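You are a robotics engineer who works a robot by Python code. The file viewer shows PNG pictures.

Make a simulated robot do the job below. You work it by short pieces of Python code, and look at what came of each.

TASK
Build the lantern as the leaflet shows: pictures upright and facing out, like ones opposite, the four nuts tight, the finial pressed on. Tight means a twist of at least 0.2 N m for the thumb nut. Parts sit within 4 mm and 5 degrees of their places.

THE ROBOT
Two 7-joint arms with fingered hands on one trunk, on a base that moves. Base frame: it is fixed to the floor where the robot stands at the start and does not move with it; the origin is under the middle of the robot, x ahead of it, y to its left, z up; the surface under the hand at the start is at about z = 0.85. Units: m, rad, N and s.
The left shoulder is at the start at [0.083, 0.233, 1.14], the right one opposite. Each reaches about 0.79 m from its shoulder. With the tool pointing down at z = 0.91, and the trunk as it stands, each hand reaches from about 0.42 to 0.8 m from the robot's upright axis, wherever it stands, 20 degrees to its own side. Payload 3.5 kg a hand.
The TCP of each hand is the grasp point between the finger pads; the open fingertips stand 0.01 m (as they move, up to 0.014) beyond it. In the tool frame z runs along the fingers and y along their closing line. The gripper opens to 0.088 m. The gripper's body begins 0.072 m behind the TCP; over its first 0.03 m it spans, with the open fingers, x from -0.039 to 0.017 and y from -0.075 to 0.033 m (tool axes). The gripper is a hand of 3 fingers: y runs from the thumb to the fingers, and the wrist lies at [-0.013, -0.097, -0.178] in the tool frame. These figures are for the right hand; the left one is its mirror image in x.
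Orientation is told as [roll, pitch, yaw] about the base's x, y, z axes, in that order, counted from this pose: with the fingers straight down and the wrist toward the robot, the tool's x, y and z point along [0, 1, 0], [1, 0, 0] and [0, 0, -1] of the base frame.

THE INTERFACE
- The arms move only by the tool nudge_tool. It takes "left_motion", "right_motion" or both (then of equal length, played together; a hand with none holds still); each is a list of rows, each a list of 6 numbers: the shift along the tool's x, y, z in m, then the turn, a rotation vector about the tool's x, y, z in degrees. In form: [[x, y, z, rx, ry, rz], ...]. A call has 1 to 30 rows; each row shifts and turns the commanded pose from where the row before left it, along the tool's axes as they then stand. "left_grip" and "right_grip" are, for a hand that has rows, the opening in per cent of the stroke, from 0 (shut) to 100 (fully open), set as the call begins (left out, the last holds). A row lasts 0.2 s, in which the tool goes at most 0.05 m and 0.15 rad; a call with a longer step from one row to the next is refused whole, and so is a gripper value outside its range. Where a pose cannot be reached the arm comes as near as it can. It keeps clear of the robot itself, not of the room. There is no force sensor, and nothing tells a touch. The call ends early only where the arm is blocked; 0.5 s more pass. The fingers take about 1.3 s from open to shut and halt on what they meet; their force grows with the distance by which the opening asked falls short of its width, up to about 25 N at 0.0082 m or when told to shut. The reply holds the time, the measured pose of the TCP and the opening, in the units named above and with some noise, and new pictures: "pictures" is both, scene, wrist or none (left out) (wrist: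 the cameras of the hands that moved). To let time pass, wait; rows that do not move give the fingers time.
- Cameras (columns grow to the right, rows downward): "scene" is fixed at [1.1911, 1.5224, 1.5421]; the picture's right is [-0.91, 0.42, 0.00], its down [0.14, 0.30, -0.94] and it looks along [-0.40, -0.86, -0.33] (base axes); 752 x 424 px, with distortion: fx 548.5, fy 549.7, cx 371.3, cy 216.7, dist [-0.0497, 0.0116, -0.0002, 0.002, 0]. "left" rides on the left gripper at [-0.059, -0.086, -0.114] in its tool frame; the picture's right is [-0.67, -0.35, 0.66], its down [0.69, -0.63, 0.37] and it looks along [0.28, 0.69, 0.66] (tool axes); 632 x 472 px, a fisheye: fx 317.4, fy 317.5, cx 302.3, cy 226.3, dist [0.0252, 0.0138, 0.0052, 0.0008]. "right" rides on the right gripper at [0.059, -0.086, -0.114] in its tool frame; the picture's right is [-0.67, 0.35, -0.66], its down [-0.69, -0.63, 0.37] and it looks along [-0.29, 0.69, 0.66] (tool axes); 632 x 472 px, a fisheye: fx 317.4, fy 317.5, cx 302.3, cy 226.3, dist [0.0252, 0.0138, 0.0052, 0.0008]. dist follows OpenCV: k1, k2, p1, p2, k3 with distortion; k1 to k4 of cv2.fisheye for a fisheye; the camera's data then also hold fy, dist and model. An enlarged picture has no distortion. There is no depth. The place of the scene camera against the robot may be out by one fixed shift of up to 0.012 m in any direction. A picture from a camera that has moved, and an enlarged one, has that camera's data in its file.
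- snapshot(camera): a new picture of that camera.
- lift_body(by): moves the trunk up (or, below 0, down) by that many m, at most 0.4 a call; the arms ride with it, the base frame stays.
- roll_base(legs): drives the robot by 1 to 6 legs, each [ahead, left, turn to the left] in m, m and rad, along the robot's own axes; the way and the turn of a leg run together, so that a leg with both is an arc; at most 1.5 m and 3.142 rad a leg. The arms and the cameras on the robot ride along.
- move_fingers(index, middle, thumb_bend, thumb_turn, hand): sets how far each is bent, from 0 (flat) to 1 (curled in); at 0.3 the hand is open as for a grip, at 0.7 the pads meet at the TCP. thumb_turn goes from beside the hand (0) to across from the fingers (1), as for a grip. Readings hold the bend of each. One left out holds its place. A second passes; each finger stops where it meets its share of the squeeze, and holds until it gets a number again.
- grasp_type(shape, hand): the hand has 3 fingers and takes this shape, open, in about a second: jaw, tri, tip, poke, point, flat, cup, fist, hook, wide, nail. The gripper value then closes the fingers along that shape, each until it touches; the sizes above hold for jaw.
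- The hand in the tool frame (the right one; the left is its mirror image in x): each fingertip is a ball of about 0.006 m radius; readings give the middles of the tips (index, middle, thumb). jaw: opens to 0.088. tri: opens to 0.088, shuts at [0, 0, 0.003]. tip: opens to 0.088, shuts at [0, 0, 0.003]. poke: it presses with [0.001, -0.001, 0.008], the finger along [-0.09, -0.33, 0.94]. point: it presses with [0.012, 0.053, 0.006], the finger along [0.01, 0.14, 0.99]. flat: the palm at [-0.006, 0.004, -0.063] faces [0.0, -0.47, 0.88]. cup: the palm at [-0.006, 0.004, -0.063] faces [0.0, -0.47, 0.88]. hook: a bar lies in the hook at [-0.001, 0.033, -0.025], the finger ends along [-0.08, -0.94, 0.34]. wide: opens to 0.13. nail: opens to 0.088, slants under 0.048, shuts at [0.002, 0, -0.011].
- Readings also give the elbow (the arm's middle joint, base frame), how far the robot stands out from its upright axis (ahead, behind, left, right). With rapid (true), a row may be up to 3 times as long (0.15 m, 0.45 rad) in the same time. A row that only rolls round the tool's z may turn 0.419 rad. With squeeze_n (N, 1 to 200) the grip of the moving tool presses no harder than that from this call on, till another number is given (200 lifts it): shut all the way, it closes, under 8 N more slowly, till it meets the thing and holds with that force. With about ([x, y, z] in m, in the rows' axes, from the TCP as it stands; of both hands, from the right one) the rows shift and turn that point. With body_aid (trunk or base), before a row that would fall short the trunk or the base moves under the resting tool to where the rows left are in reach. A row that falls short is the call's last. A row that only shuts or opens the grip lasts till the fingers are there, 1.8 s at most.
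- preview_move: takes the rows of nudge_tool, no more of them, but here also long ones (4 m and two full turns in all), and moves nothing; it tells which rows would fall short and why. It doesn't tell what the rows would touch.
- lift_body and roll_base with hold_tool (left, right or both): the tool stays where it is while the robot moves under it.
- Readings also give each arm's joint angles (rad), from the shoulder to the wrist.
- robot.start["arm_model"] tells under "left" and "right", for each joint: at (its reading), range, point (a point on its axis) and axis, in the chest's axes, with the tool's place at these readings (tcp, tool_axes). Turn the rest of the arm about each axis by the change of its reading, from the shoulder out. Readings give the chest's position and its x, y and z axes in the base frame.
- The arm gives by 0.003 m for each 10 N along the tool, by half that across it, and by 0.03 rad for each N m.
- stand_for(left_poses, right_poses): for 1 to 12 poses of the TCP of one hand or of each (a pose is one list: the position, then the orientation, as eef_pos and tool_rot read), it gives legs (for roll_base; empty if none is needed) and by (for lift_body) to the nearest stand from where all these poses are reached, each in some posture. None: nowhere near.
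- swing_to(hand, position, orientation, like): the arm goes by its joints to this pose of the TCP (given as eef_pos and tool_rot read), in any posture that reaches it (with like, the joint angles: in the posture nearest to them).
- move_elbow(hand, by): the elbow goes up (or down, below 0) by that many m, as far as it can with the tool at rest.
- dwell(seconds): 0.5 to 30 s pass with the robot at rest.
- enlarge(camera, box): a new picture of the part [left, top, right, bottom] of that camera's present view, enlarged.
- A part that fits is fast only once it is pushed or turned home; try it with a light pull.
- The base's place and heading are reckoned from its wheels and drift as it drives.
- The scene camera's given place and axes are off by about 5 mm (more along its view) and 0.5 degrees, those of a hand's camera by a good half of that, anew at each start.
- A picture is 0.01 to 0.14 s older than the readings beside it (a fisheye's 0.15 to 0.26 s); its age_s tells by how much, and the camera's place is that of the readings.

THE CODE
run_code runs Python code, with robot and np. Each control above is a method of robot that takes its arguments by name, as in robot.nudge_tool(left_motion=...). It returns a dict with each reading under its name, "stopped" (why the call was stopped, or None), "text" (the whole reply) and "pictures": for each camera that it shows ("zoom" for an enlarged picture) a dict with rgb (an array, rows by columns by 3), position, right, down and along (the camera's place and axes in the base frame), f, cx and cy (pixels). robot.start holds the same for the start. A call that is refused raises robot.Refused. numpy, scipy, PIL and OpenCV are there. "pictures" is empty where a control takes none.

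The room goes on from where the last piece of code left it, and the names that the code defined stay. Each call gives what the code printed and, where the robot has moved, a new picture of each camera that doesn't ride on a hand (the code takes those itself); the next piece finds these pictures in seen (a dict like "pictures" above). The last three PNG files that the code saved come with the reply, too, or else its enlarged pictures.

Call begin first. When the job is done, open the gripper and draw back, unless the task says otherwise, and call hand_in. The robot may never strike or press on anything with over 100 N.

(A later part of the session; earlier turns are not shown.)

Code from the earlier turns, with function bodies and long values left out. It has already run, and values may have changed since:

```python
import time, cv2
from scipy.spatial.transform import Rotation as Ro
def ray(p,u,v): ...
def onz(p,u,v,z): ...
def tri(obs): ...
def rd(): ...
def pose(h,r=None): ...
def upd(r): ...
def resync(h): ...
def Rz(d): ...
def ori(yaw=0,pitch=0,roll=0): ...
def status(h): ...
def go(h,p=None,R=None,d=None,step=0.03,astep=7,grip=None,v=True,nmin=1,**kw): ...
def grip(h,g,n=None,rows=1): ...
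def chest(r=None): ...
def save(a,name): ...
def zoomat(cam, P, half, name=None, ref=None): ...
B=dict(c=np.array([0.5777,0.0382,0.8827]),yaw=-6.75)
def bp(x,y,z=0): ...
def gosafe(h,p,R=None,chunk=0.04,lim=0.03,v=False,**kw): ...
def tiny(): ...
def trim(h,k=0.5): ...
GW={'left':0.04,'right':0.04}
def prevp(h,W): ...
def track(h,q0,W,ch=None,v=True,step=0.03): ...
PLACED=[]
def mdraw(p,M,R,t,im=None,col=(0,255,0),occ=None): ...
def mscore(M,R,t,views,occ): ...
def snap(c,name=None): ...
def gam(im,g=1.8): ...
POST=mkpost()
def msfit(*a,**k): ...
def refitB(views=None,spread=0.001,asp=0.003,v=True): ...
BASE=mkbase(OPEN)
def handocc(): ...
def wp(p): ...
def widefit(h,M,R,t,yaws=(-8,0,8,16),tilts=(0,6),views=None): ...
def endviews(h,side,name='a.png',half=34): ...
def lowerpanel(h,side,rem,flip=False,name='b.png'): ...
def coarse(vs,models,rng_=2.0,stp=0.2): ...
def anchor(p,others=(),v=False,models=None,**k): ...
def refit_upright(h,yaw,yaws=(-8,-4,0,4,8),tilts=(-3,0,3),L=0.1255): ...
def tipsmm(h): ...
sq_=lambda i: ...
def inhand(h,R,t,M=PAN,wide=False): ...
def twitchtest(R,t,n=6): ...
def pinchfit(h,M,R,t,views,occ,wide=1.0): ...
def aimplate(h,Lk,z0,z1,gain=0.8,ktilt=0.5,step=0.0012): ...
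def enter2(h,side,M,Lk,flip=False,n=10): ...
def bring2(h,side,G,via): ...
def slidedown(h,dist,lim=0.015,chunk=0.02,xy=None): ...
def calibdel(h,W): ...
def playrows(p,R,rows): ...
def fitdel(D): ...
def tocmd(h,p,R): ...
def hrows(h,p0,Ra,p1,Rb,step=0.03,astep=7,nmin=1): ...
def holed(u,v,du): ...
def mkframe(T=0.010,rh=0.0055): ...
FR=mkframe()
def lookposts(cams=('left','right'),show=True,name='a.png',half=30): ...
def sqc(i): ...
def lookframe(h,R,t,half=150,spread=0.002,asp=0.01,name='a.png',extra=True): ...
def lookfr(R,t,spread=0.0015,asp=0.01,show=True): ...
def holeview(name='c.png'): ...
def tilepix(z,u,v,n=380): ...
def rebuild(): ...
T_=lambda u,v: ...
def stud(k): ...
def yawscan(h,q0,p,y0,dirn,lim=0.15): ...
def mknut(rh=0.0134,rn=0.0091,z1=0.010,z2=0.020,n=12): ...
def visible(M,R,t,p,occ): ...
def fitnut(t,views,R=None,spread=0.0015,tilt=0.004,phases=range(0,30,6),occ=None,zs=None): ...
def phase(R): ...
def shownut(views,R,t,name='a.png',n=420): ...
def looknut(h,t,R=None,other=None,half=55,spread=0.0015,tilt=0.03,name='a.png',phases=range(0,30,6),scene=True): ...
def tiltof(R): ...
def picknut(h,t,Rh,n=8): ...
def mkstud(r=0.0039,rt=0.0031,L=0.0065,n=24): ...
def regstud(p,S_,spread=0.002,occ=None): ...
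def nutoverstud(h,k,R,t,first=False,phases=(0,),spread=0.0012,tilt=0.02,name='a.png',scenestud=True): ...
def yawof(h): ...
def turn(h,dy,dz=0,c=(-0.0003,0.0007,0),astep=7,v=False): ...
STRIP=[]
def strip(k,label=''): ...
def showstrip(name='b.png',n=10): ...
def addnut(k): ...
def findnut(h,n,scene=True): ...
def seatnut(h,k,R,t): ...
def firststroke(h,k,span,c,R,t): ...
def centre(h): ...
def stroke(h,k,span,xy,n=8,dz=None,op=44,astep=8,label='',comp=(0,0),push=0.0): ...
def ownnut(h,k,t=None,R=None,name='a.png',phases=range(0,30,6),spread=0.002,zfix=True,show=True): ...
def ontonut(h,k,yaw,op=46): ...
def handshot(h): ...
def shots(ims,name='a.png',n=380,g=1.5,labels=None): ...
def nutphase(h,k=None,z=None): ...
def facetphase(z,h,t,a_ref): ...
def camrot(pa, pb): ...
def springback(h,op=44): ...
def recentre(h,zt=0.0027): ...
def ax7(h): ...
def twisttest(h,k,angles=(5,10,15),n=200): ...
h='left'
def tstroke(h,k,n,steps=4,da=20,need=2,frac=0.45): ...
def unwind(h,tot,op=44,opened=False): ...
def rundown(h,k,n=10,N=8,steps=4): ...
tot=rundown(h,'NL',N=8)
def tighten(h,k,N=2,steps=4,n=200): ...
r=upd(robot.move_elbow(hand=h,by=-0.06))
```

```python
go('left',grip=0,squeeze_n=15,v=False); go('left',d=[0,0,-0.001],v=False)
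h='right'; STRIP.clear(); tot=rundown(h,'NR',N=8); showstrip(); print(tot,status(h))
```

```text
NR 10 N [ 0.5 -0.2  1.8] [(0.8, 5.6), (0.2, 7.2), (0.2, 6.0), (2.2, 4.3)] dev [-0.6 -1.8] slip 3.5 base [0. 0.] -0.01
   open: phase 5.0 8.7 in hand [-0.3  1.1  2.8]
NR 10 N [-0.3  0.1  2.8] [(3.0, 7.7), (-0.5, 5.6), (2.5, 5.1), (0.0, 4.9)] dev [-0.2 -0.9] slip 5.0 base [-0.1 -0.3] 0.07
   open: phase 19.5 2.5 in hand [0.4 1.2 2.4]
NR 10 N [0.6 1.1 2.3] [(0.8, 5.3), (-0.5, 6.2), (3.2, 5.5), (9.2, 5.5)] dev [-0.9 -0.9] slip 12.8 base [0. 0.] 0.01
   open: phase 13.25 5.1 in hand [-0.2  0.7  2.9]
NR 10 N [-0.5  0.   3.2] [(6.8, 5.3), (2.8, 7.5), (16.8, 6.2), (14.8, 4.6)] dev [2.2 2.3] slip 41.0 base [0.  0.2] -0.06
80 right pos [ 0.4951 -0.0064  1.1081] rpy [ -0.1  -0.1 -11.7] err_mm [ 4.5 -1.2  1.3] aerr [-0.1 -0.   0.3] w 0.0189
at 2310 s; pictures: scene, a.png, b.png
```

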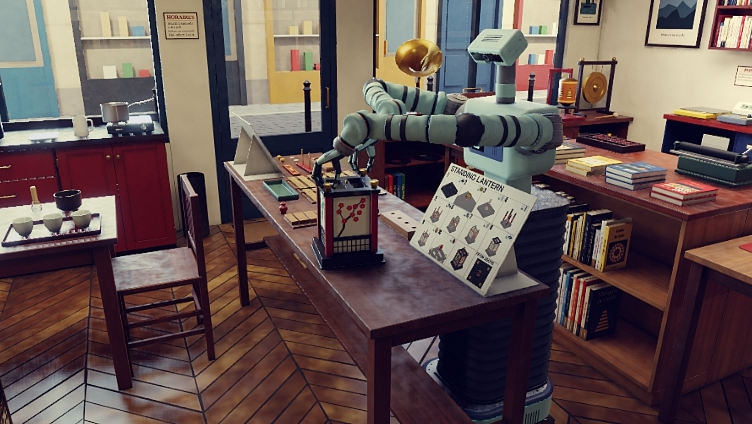

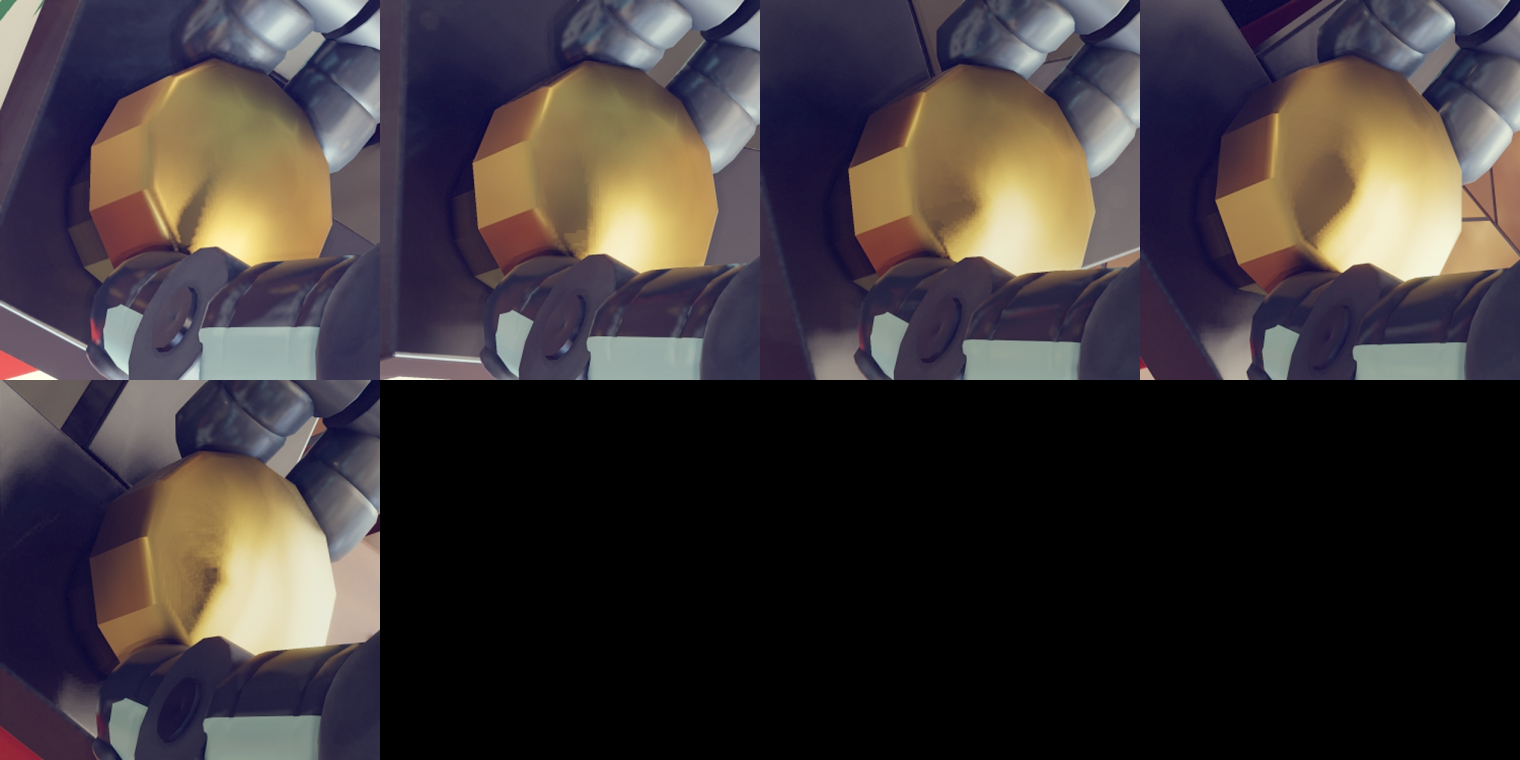

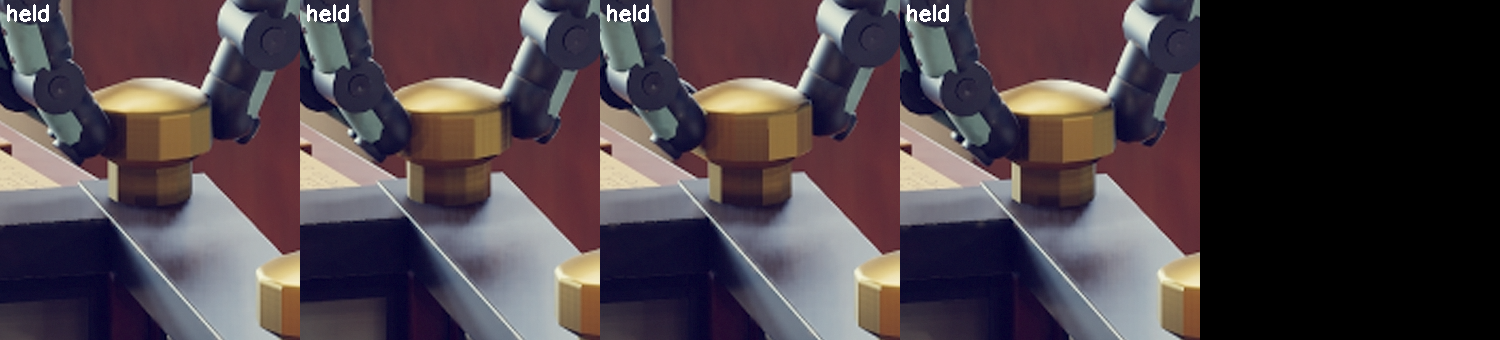

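```python
unwind(h,tot); go('left',grip=44,nmin=4,v=False); refitB()
def surveytop(name='a.png'):
    zs=zoomat('scene',bp(0,0,0.2),26); zf=zoomat('scene',bp(0,0,0.1),52); Rb=Rz(B['yaw']); occ=handocc(); keep=PLACED[:]
    PLACED[:]=[x for x in keep if x[0] is not FR]
    try: R,t=msfit(FR,Rb,bp(0,0,0.1928),[zs],spread=np.array([0.002,0.002,0.0002]),aspread=np.array([0.002,0.002,0.008]),n=300,top=3,pr=(0.003,0.003,0.03,0.004,0.004,0.0002),occ=occ)
    finally: PLACED[:]=keep
    print('frame (scene only)',(Rb.T@(t-bp(0,0,0.192))*1e3).round(1),np.degrees(Ro.from_matrix(Rb.T@R).as_rotvec()).round(1))
    im=mdraw(zs,FR,Rb,bp(0,0,0.1928),gam(zs['rgb'],1.4),(255,0,255)); save(mdraw(zs,FR,R,t,im),name); im=gam(zf['rgb'],1.4)
    for m,r,tt in keep:
        if m is POST or m is BASE: im=mdraw(zf,m,r,tt,im,(0,255,255))
    save(im,'b.png'); return R,t
Rf,tf=surveytop()
```

```text
base moved [-0. -0. -0.] -0.0 -> [0.574  0.05   0.8857] -11.06
frame (scene only) [-1.2  1.4  0.9] [ 0.1 -0.2 -0.2]
at 2316 s; pictures: scene, a.png, b.png
```

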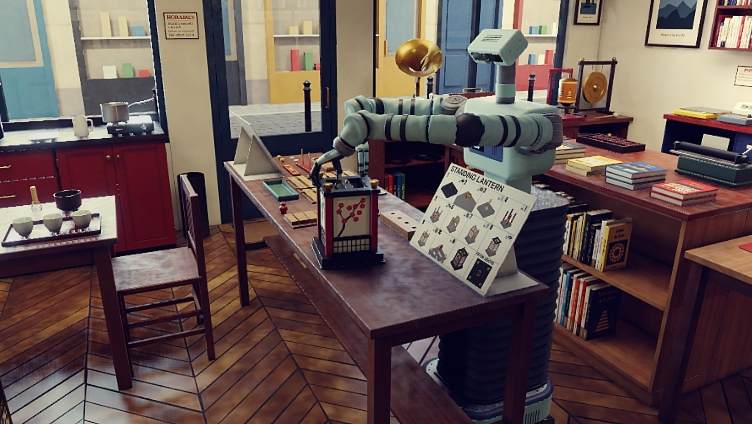

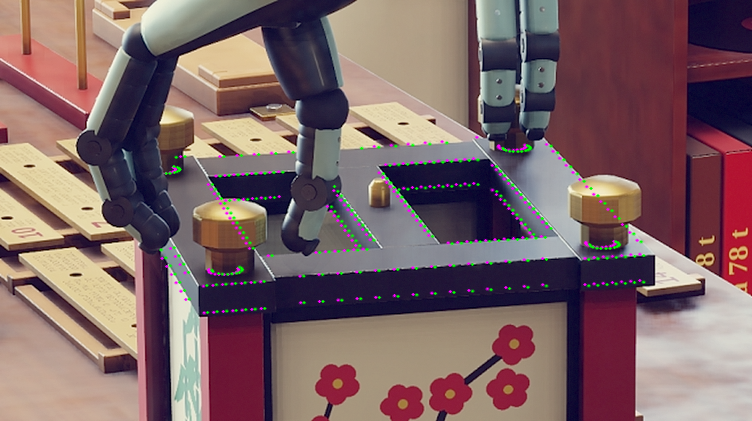

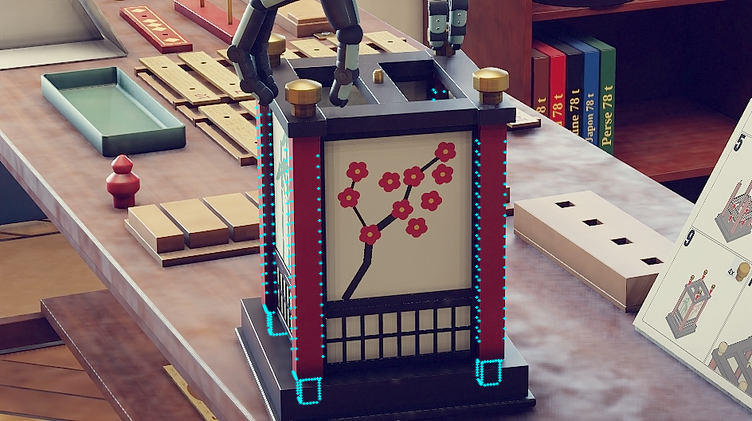

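```python
recentre('left'); go('left',grip=0,squeeze_n=15,v=False); go('left',d=[0,0,-0.001],v=False)
h='right'; resync(h); res=tighten(h,'NR',N=2); refitB()
```

```text
open: phase 27.0 6.6 in hand [ 0.4 -0.   2.9]
   open: phase 4.5 7.4 in hand [0.3 0.6 2.9]
NR 200 N [-0.5  1.2  3.6] [(9.5, 7.4), (5.0, 5.7), (-0.5, 5.8), (-0.5, 7.4)] dev [0.7 1.1] slip 13.5 base [-0.  -0.1] 0.08
   open: phase 8.75 5.8 in hand [-0.1  0.8  3.3]
   ==> spring [-0.14 -0.06 -0.58] 0.27 Nm nut advanced 25.8 by slip 26.5
NR 200 N [0.6 0.4 2.9] [(10.0, 5.4), (9.5, 5.4), (-4.5, 4.6), (10.2, 4.6)] dev [ 0.6 -1.7] slip 25.2 base [-0.   0.2] -0.08
   open: phase 25.0 5.9 in hand [-0.   0.3  3. ]
   ==> spring [ 0.08  0.26 -0.49] 0.37 Nm nut advanced 13.8 by slip 14.8
base moved [ 0.  -0.1 -0. ] 0.02 -> [0.5739 0.05   0.8857] -11.05
at 2346 s; pictures: scene, a.png
```

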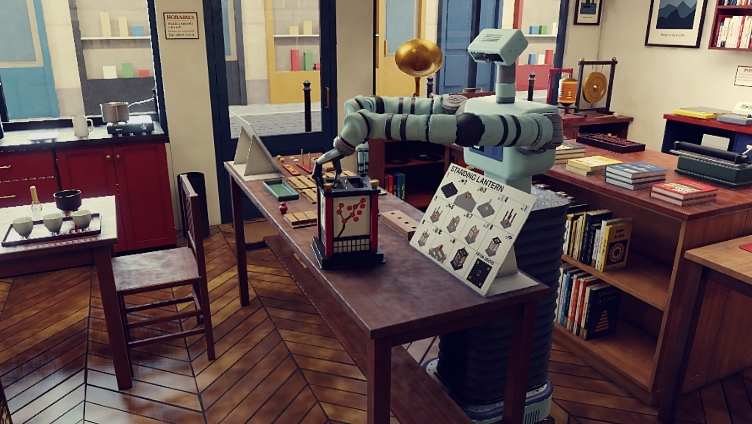

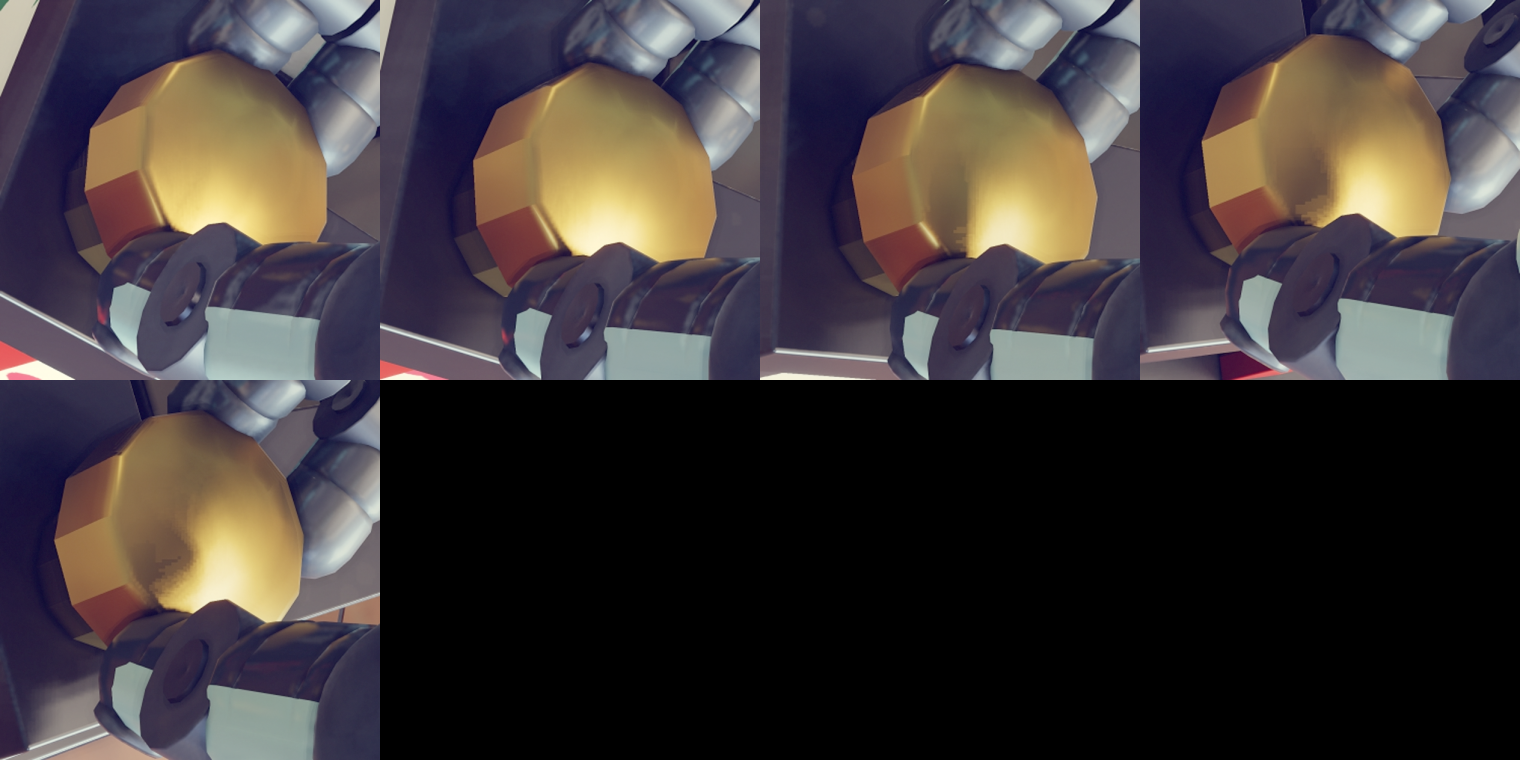

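```python
go('right',grip=0,squeeze_n=15,v=False); go('right',d=[0,0,-0.001],v=False)
h='left'; go(h,grip=44,nmin=4,v=False); resync(h); turn(h,24-yawof(h),c=(-0.0003,0.0007,0),astep=8); print(status(h)); recentre(h)
STRIP.clear(); tot=rundown(h,'FL',N=8); showstrip(); print(tot,status(h))
```

```text
left pos [0.6539 0.1035 1.1054] rpy [-0.3  0.3 24.1] err_mm [-0.1 -0.8 -0.5] aerr [-0.2 -0.   0.1] w 0.037
   open: phase 27.25 6.0 in hand [-0.3  0.5  3. ]
FL 10 N [-0.1 -0.1  2.8] [(2.2, 6.9), (-0.5, 7.5), (0.2, 5.7), (0.0, 5.7)] dev [1.7 0. ] slip 2.0 base [-0.  -0.2] 0.07
   open: phase 9.25 5.4 in hand [0.5 1.  3.1]
FL 10 N [-0.2 -0.8  2.3] [(2.5, 2.9), (1.0, 4.4), (0.0, 4.5), (-1.5, 2.5)] dev [0.3 0.5] slip 2.0 base [-0.1  0.1] -0.05
   open: phase 22.75 5.4 in hand [-0.5  0.5  2.4]
FL 10 N [-0.4  0.6  2.6] [(1.8, 7.4), (1.2, 5.8), (3.2, 5.9), (15.5, 3.2)] dev [1.4 0.1] slip 21.8 base [0.  0.2] -0.08
   open: phase 24.75 5.6 in hand [0.1 0.7 2.7]
FL 10 N [ 0.3 -0.2  1.9] [(17.2, 2.6), (7.8, 6.4), (6.8, 5.6), (12.2, 3.3)] dev [-0.4 -2.2] slip 44.0 base [-0.  -0.1] 0.0
   open: phase 20.25 4.0 in hand [0.3 0.4 3.2]
FL 10 N [ 0.3 -1.   2.6] [(17.8, 2.9), (20.2, 5.3)] dev [-0.8  2.9] slip 38.0 base [-0.  -0.2] 0.06
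40 left pos [0.6555 0.1054 1.1052] rpy [ -0.4   0.1 -15.4] err_mm [-1.   0.5 -1. ] aerr [-0.3 -0.1  0.6] w 0.018
at 2429 s; pictures: scene, a.png, b.png
```

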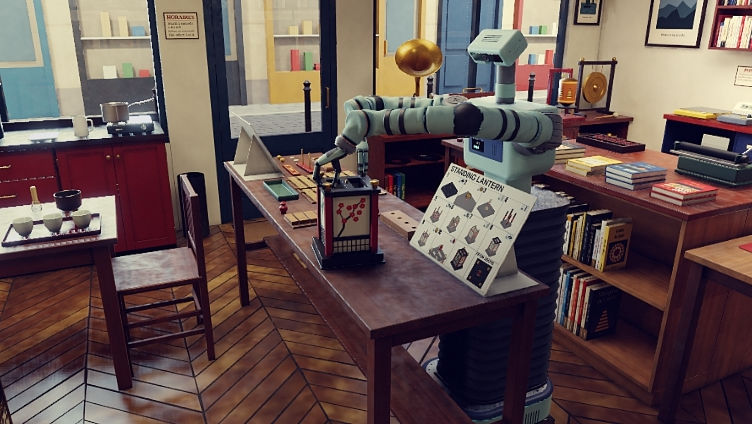

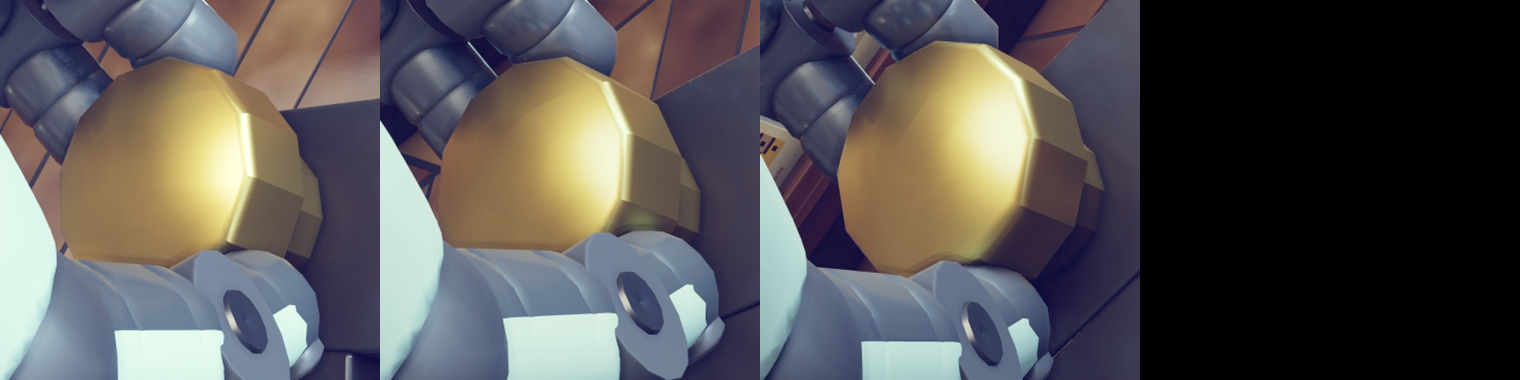

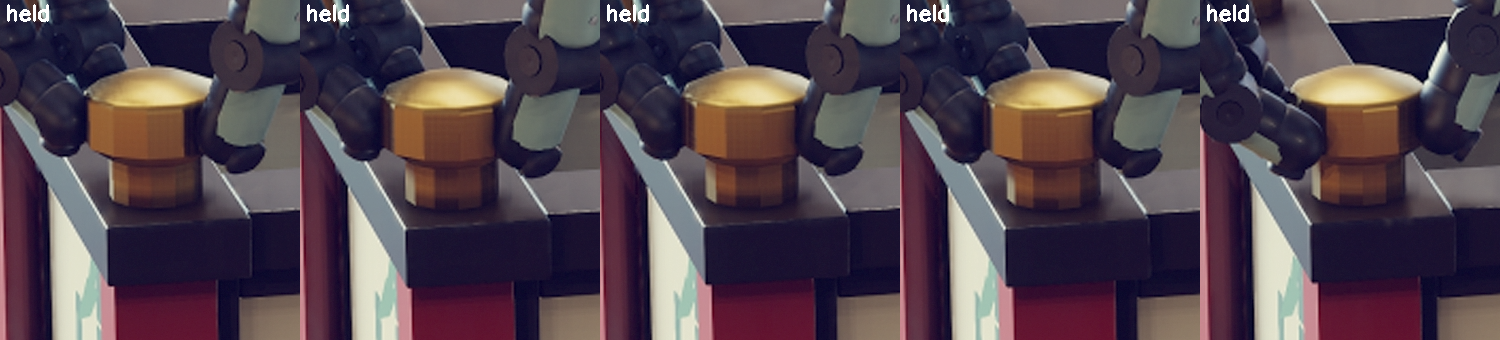

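```python
unwind(h,tot); resync(h); res=tighten(h,'FL',N=2); refitB()
```

```text
open: phase 19.25 4.0 in hand [ 0.4 -0.   2.8]
FL 200 N [1.4 1.8 5.2] [(9.8, 3.6), (8.8, 3.0), (-3.8, 5.3), (1.8, 5.8)] dev [-0.1 -1.3] slip 16.5 base [-0.   0.3] -0.11
   open: phase 27.75 5.9 in hand [-0.3 -0.2  3. ]
   ==> spring [ 0.05 -0.03 -0.46] 0.29 Nm nut advanced 21.5 by slip 23.5
FL 200 N [-0.3 -0.   2.9] [(5.2, 2.7), (13.8, 2.9), (8.8, 6.0), (21.8, 5.6)] dev [1.5 1.4] slip 49.5 base [-0.  -0.1] 0.05
   open: phase 14.0 5.1 in hand [-0.3  1.1  3.2]
   ==> spring [ 0.02  0.05 -0.73] 0.43 Nm nut advanced -16.2 by slip -9.5
base moved [ 0.   0.1 -0. ] -0.05 -> [0.5738 0.0501 0.8857] -11.15
at 2463 s; pictures: scene, a.png
```

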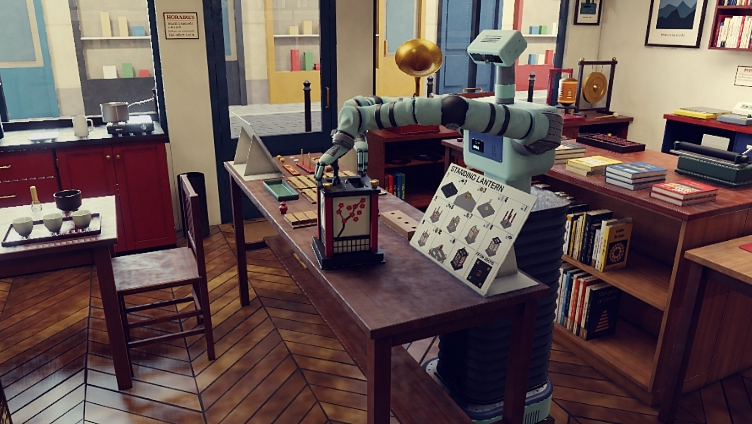

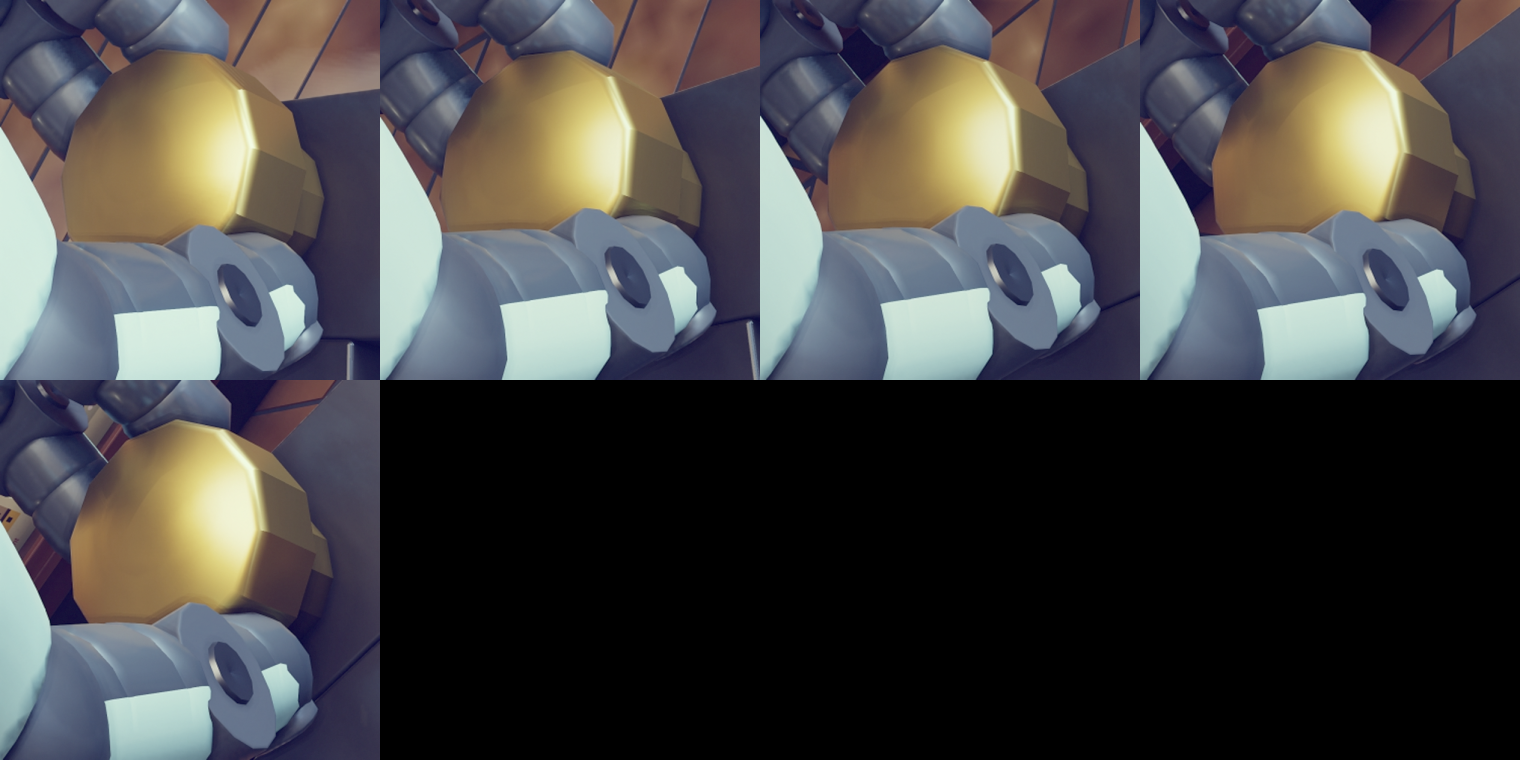

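```python
go('right',grip=44,nmin=4,v=False)
for hh in('left','right'): resync(hh); go(hh,d=[0,0,0.06],step=0.01)
refitB(); gosafe('left',[0.56,0.32,1.2],ori(-30))
h='right'; fin=wp([0.6375,-0.436,0.85]); gosafe(h,[0.54,-0.22,1.18],ori(30)); gosafe(h,fin+[-0.02,0,0.14],ori(0)); trim(h,0.7)
pr=snap(h); za=zoomat(h,fin+[0,0,0.025],55,'a.png',pr); zb=zoomat('scene',fin+[0,0,0.025],12,'b.png'); zoomat('scene',bp(0,0,0.205),12,'c.png')
```

```text
left pos [0.6542 0.101  1.1669] rpy [-0.5  0.5 24.1] err_mm [ 0.4 -0.8  0.2] aerr [-0.   0.1  0. ] w 0.0393
right pos [ 0.4922 -0.0096  1.1672] rpy [ 0.1  0.1 68.2] err_mm [-0.5  0.9  0.7] aerr [-0.  -0.1  0. ] w 0.0374
base moved [-0.  -0.1 -0. ] 0.02 -> [0.5738 0.0501 0.8857] -11.14
left pos [0.5551 0.3181 1.1999] rpy [ -0.1  -0.2 -29.8] err_mm [-4.9 -1.9 -0.1] aerr [-0.1 -0.1  0.2] w 0.0393 ('chest', ('upper', 0.137))
right pos [ 0.5395 -0.2178  1.1793] rpy [ 0.   0.  30.1] err_mm [-0.5  2.2 -0.7] aerr [ 0.  -0.   0.1] w 0.0374 ('chest', ('upper', 0.155))
right pos [ 0.6191 -0.432   0.9907] rpy [-0.4 -0.2  0.1] err_mm [0.8 1.7 0.7] aerr [-0.4 -0.2  0.1] w 0.0374 ('chest', ('upper', 0.151))
at 2489 s; pictures: scene, a.png, b.png, c.png
```

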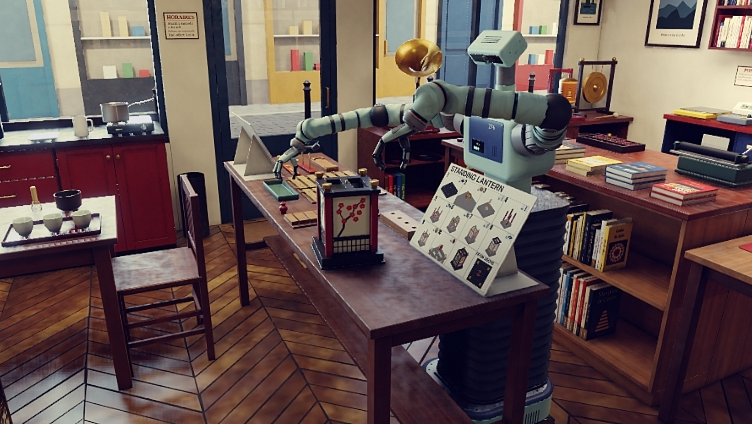

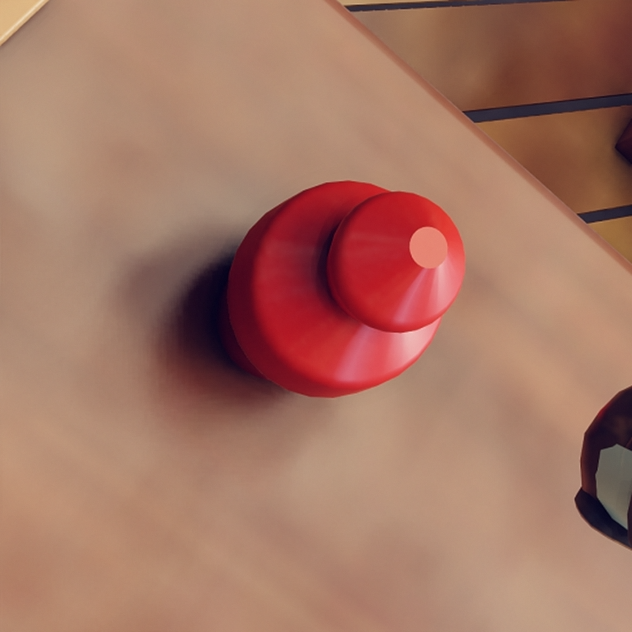

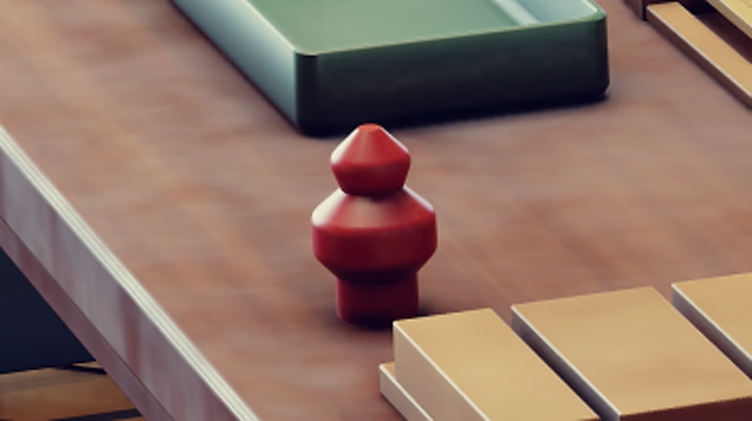

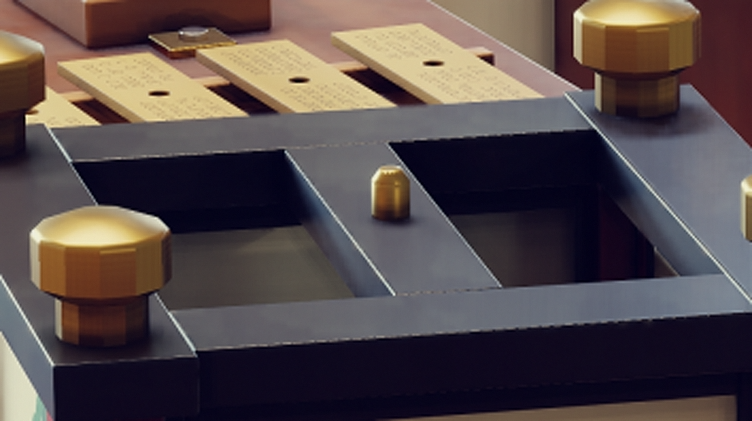

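```python
T,e=tri([(za,428.5,247.5),(zb,369.5,127)]); print(T,e)
def prof(z,axis,u,v):
    o,d=ray(z,u,v); n=axis-o; n[2]=0; n/=np.linalg.norm(n); X=o+d*((axis-o)@n)/(d@n); return np.linalg.norm((X-axis)[:2]),X[2]
ax=onz(zb,369.5,127,T[2])
for nm,a,b in[('top',(360,127),(379,127)),('knob',(330,163),(410,160)),('waist',(340,190),(403,187)),('belly top',(311,222),(436,216)),('belly bot',(313,252),(438,246)),('neck top',(335,280),(417,274)),('neck bot',(337,315),(419,311))]:
    p1=prof(zb,ax,*a); p2=prof(zb,ax,*b); print(nm,round((p1[0]+p2[0])/2*1e3,1),round(((p1[1]+p2[1])/2-0.85)*1e3,1))
zc=zoomat('scene',bp(0,0,0.205),12); ax=bp(0,0,0.2); tiny()
for nm,a,b in[('top',(380,169),(401,169)),('sh',(371,181),(409,181)),('bot',(372,215),(410,215))]:
    p1=prof(zc,ax,*a); p2=prof(zc,ax,*b); print(nm,round(p1[0]*1e3,1),round(p2[0]*1e3,1),round(((p1[1]+p2[1])/2-B['c'][2])*1e3,1))
```

```text
[ 0.639  -0.4332  0.9001] [0.0008, 0.0008]
top 2.4 50.1
knob 10.2 40.8
waist 8.0 33.4
belly top 16.0 25.2
belly bot 16.0 17.0
neck top 10.5 9.3
neck bot 10.5 -0.5
top 0.1 4.4 212.5
sh 1.7 6.0 209.9
bot 1.6 6.1 202.8
at 2489 s; pictures: t.png
```

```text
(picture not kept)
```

```python
def mkrev(pr,n=90,creases=()):
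    pr=np.array(pr,float)*1e-3; P=[];D=[];K=[]; seg=np.diff(pr,axis=0); nn=np.c_[seg[:,1],-seg[:,0]]; nn/=np.linalg.norm(nn,axis=1)[:,None]
    for i in range(len(seg)):
        if abs(seg[i,1])<1e-9: continue
        m=int(np.clip(np.linalg.norm(seg[i])/0.0011,2,8))
        for a in np.arange(n)*2*np.pi/n:
            u=np.array([np.cos(a),np.sin(a),0]); N=u*nn[i,0]+[0,0,nn[i,1]]; d=u*seg[i,0]+[0,0,seg[i,1]]
            for s in(np.arange(m)+.5)/m: q=pr[i]+seg[i]*s; P.append(u*q[0]+[0,0,q[1]]); D.append(d/np.linalg.norm(d)); K.append([0,*N,*N,abs(nn[i,0])])
    for i in range(1,len(pr)-1):
        if seg[i-1,0]*seg[i,1]-seg[i-1,1]*seg[i,0]<=0: continue
        m=int(np.clip(pr[i,0]*2*np.pi/0.0015,14,60))
        for a in np.arange(m)*2*np.pi/m:
            u=np.array([np.cos(a),np.sin(a),0]); P.append(u*pr[i,0]+[0,0,pr[i,1]]); D.append([-u[1],u[0],0]); K.append([2 if i in creases else 1,*(u*nn[i-1,0]+[0,0,nn[i-1,1]]),*(u*nn[i,0]+[0,0,nn[i,1]]),1])
    K=np.array(K); M=dict(P=np.array(P),D=np.array(D,float),boxes=[],H=pr[-1,1]); zz=pr[:,1]+np.arange(len(pr))*1e-9
    def vis(c):
        d=c-M['P']; d/=np.linalg.norm(d,axis=1)[:,None]; f1=(d*K[:,1:4]).sum(1); f2=(d*K[:,4:7]).sum(1); hz=np.linalg.norm(d[:,:2],axis=1)
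        v=np.where(K[:,0]==0,np.abs(f1)<np.pi/n*K[:,7]*hz*0.9,((f1>0)!=(f2>0))|((K[:,0]==2)&(f1>0)&(f2>0))); idx=np.where(v)[0]
        for s in np.arange(0.002,0.05,0.0015):
            X=M['P'][idx]+d[idx]*s; v[idx[np.linalg.norm(X[:,:2],axis=1)<np.interp(X[:,2],zz,pr[:,0],left=0,right=0)-0.0003]]=False
        return v
    M['visf']=vis; return M
FIN=mkrev([(0,0),(10.4,0),(10.4,9.3),(15.9,17),(15.9,25.2),(8,33.2),(10.1,40.8),(2.4,50),(0,50)],creases=(7,))
PIN=mkrev([(0,-9.7),(3.85,-9.7),(3.85,-2.5),(2.2,0),(0,0)],creases=(3,))
def fitfin(t,views,R=None,spread=0.0015,tilt=0.005,zs=None):
    R=np.eye(3) if R is None else R; sp=np.array([spread,spread,spread if zs is None else zs]); occ=handocc()
    R,t=msfit(FIN,R,t,views,spread=sp,aspread=np.array([tilt,tilt,1e-4]),n=300,top=3,pr=(tilt*2,tilt*2,1e-3,*(sp*2)),occ=occ,ws=(0.8,0.5,0.4)); return R,t,mscore(FIN,R,t,views,occ)
def showfin(vs,R,t,name='a.png',n=520): save(np.hstack([cv2.resize(sqc(mdraw(p,FIN,R,t,gam(p['rgb'],1.3))),(n,n),interpolation=cv2.INTER_AREA) for p in vs]),name)
fin=T*[1,1,0]+[0,0,0.85]; go(h,grip=58,nmin=2,v=False); GW[h]=0.05
gosafe(h,fin+[0,0,0.075],ori(0)); trim(h,0.7)
pr=snap(h); vs=[zoomat(h,fin+[0,0,0.025],70,None,pr),zoomat('scene',fin+[0,0,0.025],12)]
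R,t,s=fitfin(fin,vs[:1],zs=0.0004,spread=0.002); print(t,s,tipsmm(h)); showfin(vs,R,t)
```

```text
right pos [ 0.6404 -0.4324  0.9264] rpy [ 0.1 -0.1 -0.1] err_mm [1.4 0.8 1.4] aerr [ 0.1 -0.1 -0.1] w 0.0505 ('chest', ('upper', 0.137))
[ 0.6382 -0.4329  0.8522] 1.2416847 [[6.9, 31.2, 4.3], [-7.0, 30.9, 3.4], [-1.5, -31.6, 2.1]]
at 2493 s; pictures: scene, a.png
```

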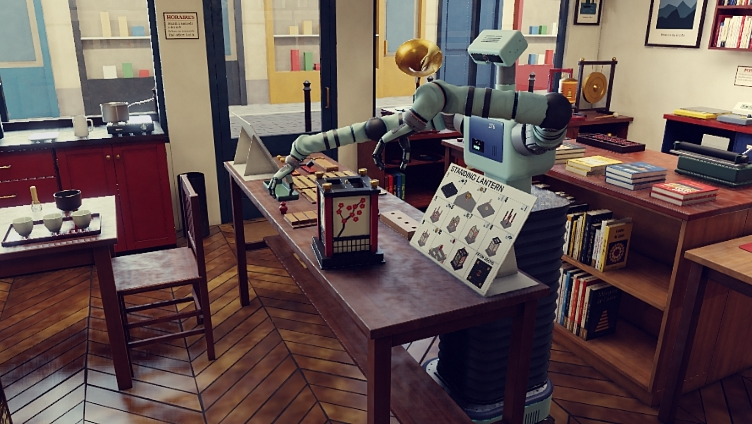

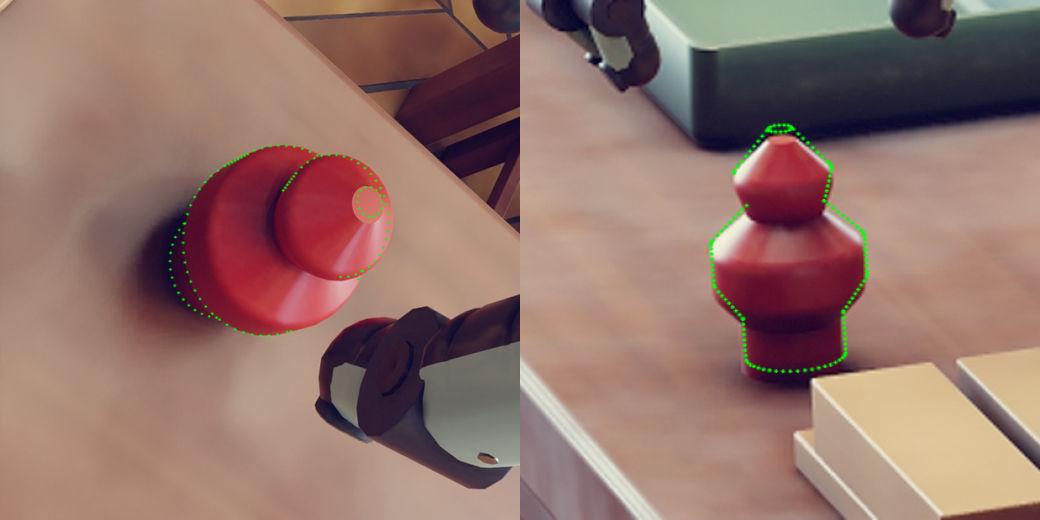

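```python
pg=np.array([0.6391,-0.4333,0.8742]); Rh=ori(0)
go(h,pg+[0,0,0.02],Rh,step=0.008); trim(h,0.6); go(h,pg,Rh,step=0.004); grip(h,0,n=10); print(tipsmm(h)); GW[h]=0.032
go(h,d=[0,0,0.025],step=0.004); print(tipsmm(h))
t=fin+[0,0,0.025]; pr=snap(h); vs=[zoomat(h,t+[0,0,0.025],75,None,pr),zoomat('scene',t+[0,0,0.025],12)]
R,t,s=fitfin(t,vs,tilt=0.03); p,Rm=pose(h); print((Rm.T@(t-p)*1e3).round(1),tiltof(R),s); showfin(vs,R,t); Gf=(Rm.T@R,Rm.T@(t-p))
```

```text
right pos [ 0.6406 -0.4347  0.9086] rpy [ 0.2 -0.1 -0.1] err_mm [ 1.5 -1.4 14.4] aerr [ 0.2 -0.1 -0.1] w 0.0505
right pos [ 0.6388 -0.4335  0.9002] rpy [ 0.1 -0.1 -0.1] err_mm [-0.3 -0.2 26. ] aerr [ 0.1 -0.1 -0.1] w 0.0505
right pos [ 0.6384 -0.4315  0.9003] rpy [ 0.1 -0.1 -0.1] err_mm [-0.7  1.8 26.1] aerr [ 0.1 -0.1 -0.1] w 0.008 [0.68, 0.67, 0.65, 1.0]
[[7.9, 7.8, 3.4], [-8.0, 9.0, 4.7], [0.0, -13.3, 2.2]]
right pos [ 0.6366 -0.4316  0.9276] rpy [ 0.1 -0.1 -0.1] err_mm [-2.5  1.7 28.4] aerr [ 0.1 -0.1 -0.1] w 0.0
[[7.5, 2.1, 3.2], [-7.9, 1.3, 3.2], [0.4, -3.3, 2.3]]
[-1.8  4.4 51. ] [-1.5  2.8] 0.61262494
at 2499 s; pictures: scene, a.png
```

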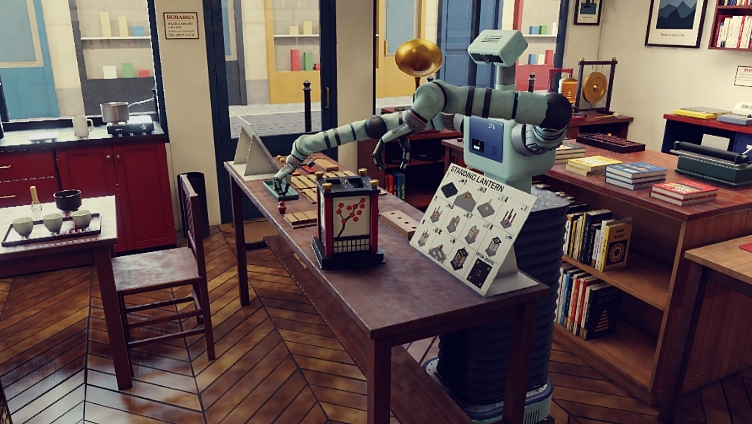

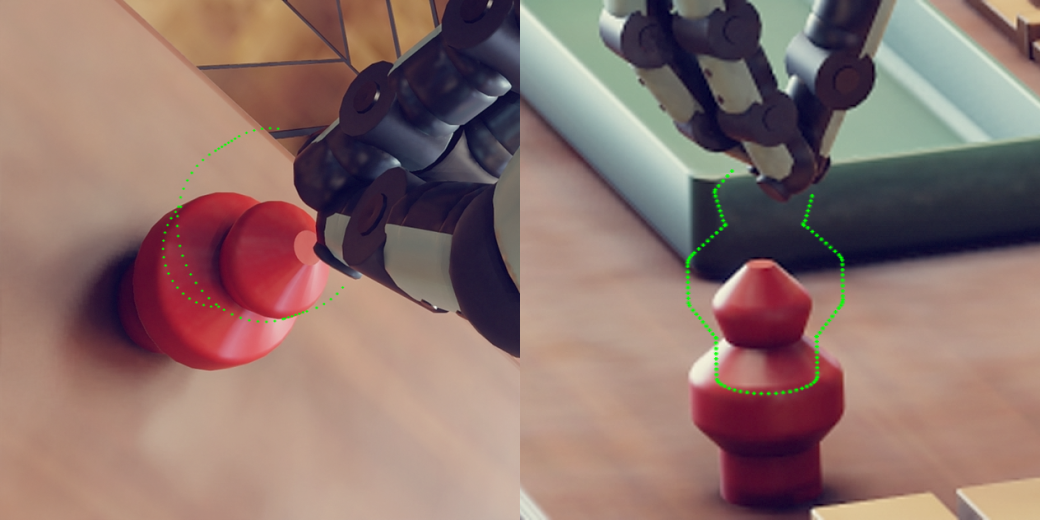

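```python
resync(h); go(h,d=[0,0,0.02],step=0.01); go(h,grip=58,nmin=3,v=False); print(rd()[h+'_joint angles'],chest()[0] if isinstance(chest(),tuple) else chest())
for y,pi in((-15,0),(-28,0),(-40,0),(-28,-8)):
    print(y,pi); track(h,rd()[h+'_joint angles'],[(pg+[0,0,0.07],ori(y,pi)),(pg,ori(y,pi))]); prevp(h,[(pg+[0,0,0.07],ori(y,pi)),(pg-[0,0,0.004],ori(y,pi))])
print(robot.stand_for(right_poses=[[*map(float,pg),0,0,-0.45]])['text'][:300])
```

```text
right pos [ 0.6355 -0.4322  0.946 ] rpy [ 0.1 -0.1 -0.1] err_mm [-1.3 -0.8 -1.6] aerr [-0.1  0.  -0. ] w 0.0
[1.126, 1.012, -1.166, 0.595, 2.03, -0.841, -0.099] [-0.0084  0.0769  1.2317]
-15 0
    [ 1.19  1.08 -1.41  0.8   1.72 -0.69  0.52] elb [ 0.26 -0.37  1.21] err 0.0 lim 0.69 (0.144, 'chest', 'upper')
    [ 1.08  0.9  -1.34  0.53  1.8  -0.59  0.29] elb [ 0.28 -0.33  1.16] err 0.0 lim 0.49 (0.137, 'chest', 'upper')
2 rows: every row is in reach | right 
-28 0
    [ 1.26  1.07 -1.55  0.85  1.53 -0.76  1.  ] elb [ 0.27 -0.36  1.22] err 0.0 lim 0.67 (0.142, 'chest', 'upper')
    [ 1.15  0.9  -1.53  0.6   1.56 -0.62  0.86] elb [ 0.28 -0.33  1.17] err 0.0 lim 0.57 (0.136, 'chest', 'upper')
3 rows: every row is in reach | right 
-40 0
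    [ 1.3   1.03 -1.61  0.83  1.47 -0.89  1.33] elb [ 0.28 -0.35  1.22] err 0.0 lim 0.68 (0.139, 'chest', 'upper')
    [ 1.18  0.85 -1.6   0.57  1.47 -0.74  1.22] elb [ 0.29 -0.32  1.17] err 0.0 lim 0.54 (0.132, 'chest', 'upper')
3 rows: every row is in reach | right 
-28 -8
    [ 1.24  1.14 -1.58  1.03  1.15 -0.67  1.36] elb [ 0.26 -0.38  1.22] err 0.0 lim 0.74 (0.146, 'chest', 'upper')
    [ 1.13  0.99 -1.59  0.82  1.06 -0.52  1.36] elb [ 0.27 -0.35  1.17] err 0.0 lim 0.74 (0.141, 'chest', 'upper')
3 rows: every row is in reach | right 
legs: [[0.0, -0.075, 0.0]]
by: -0.2
at 2501 s; pictures: scene
```

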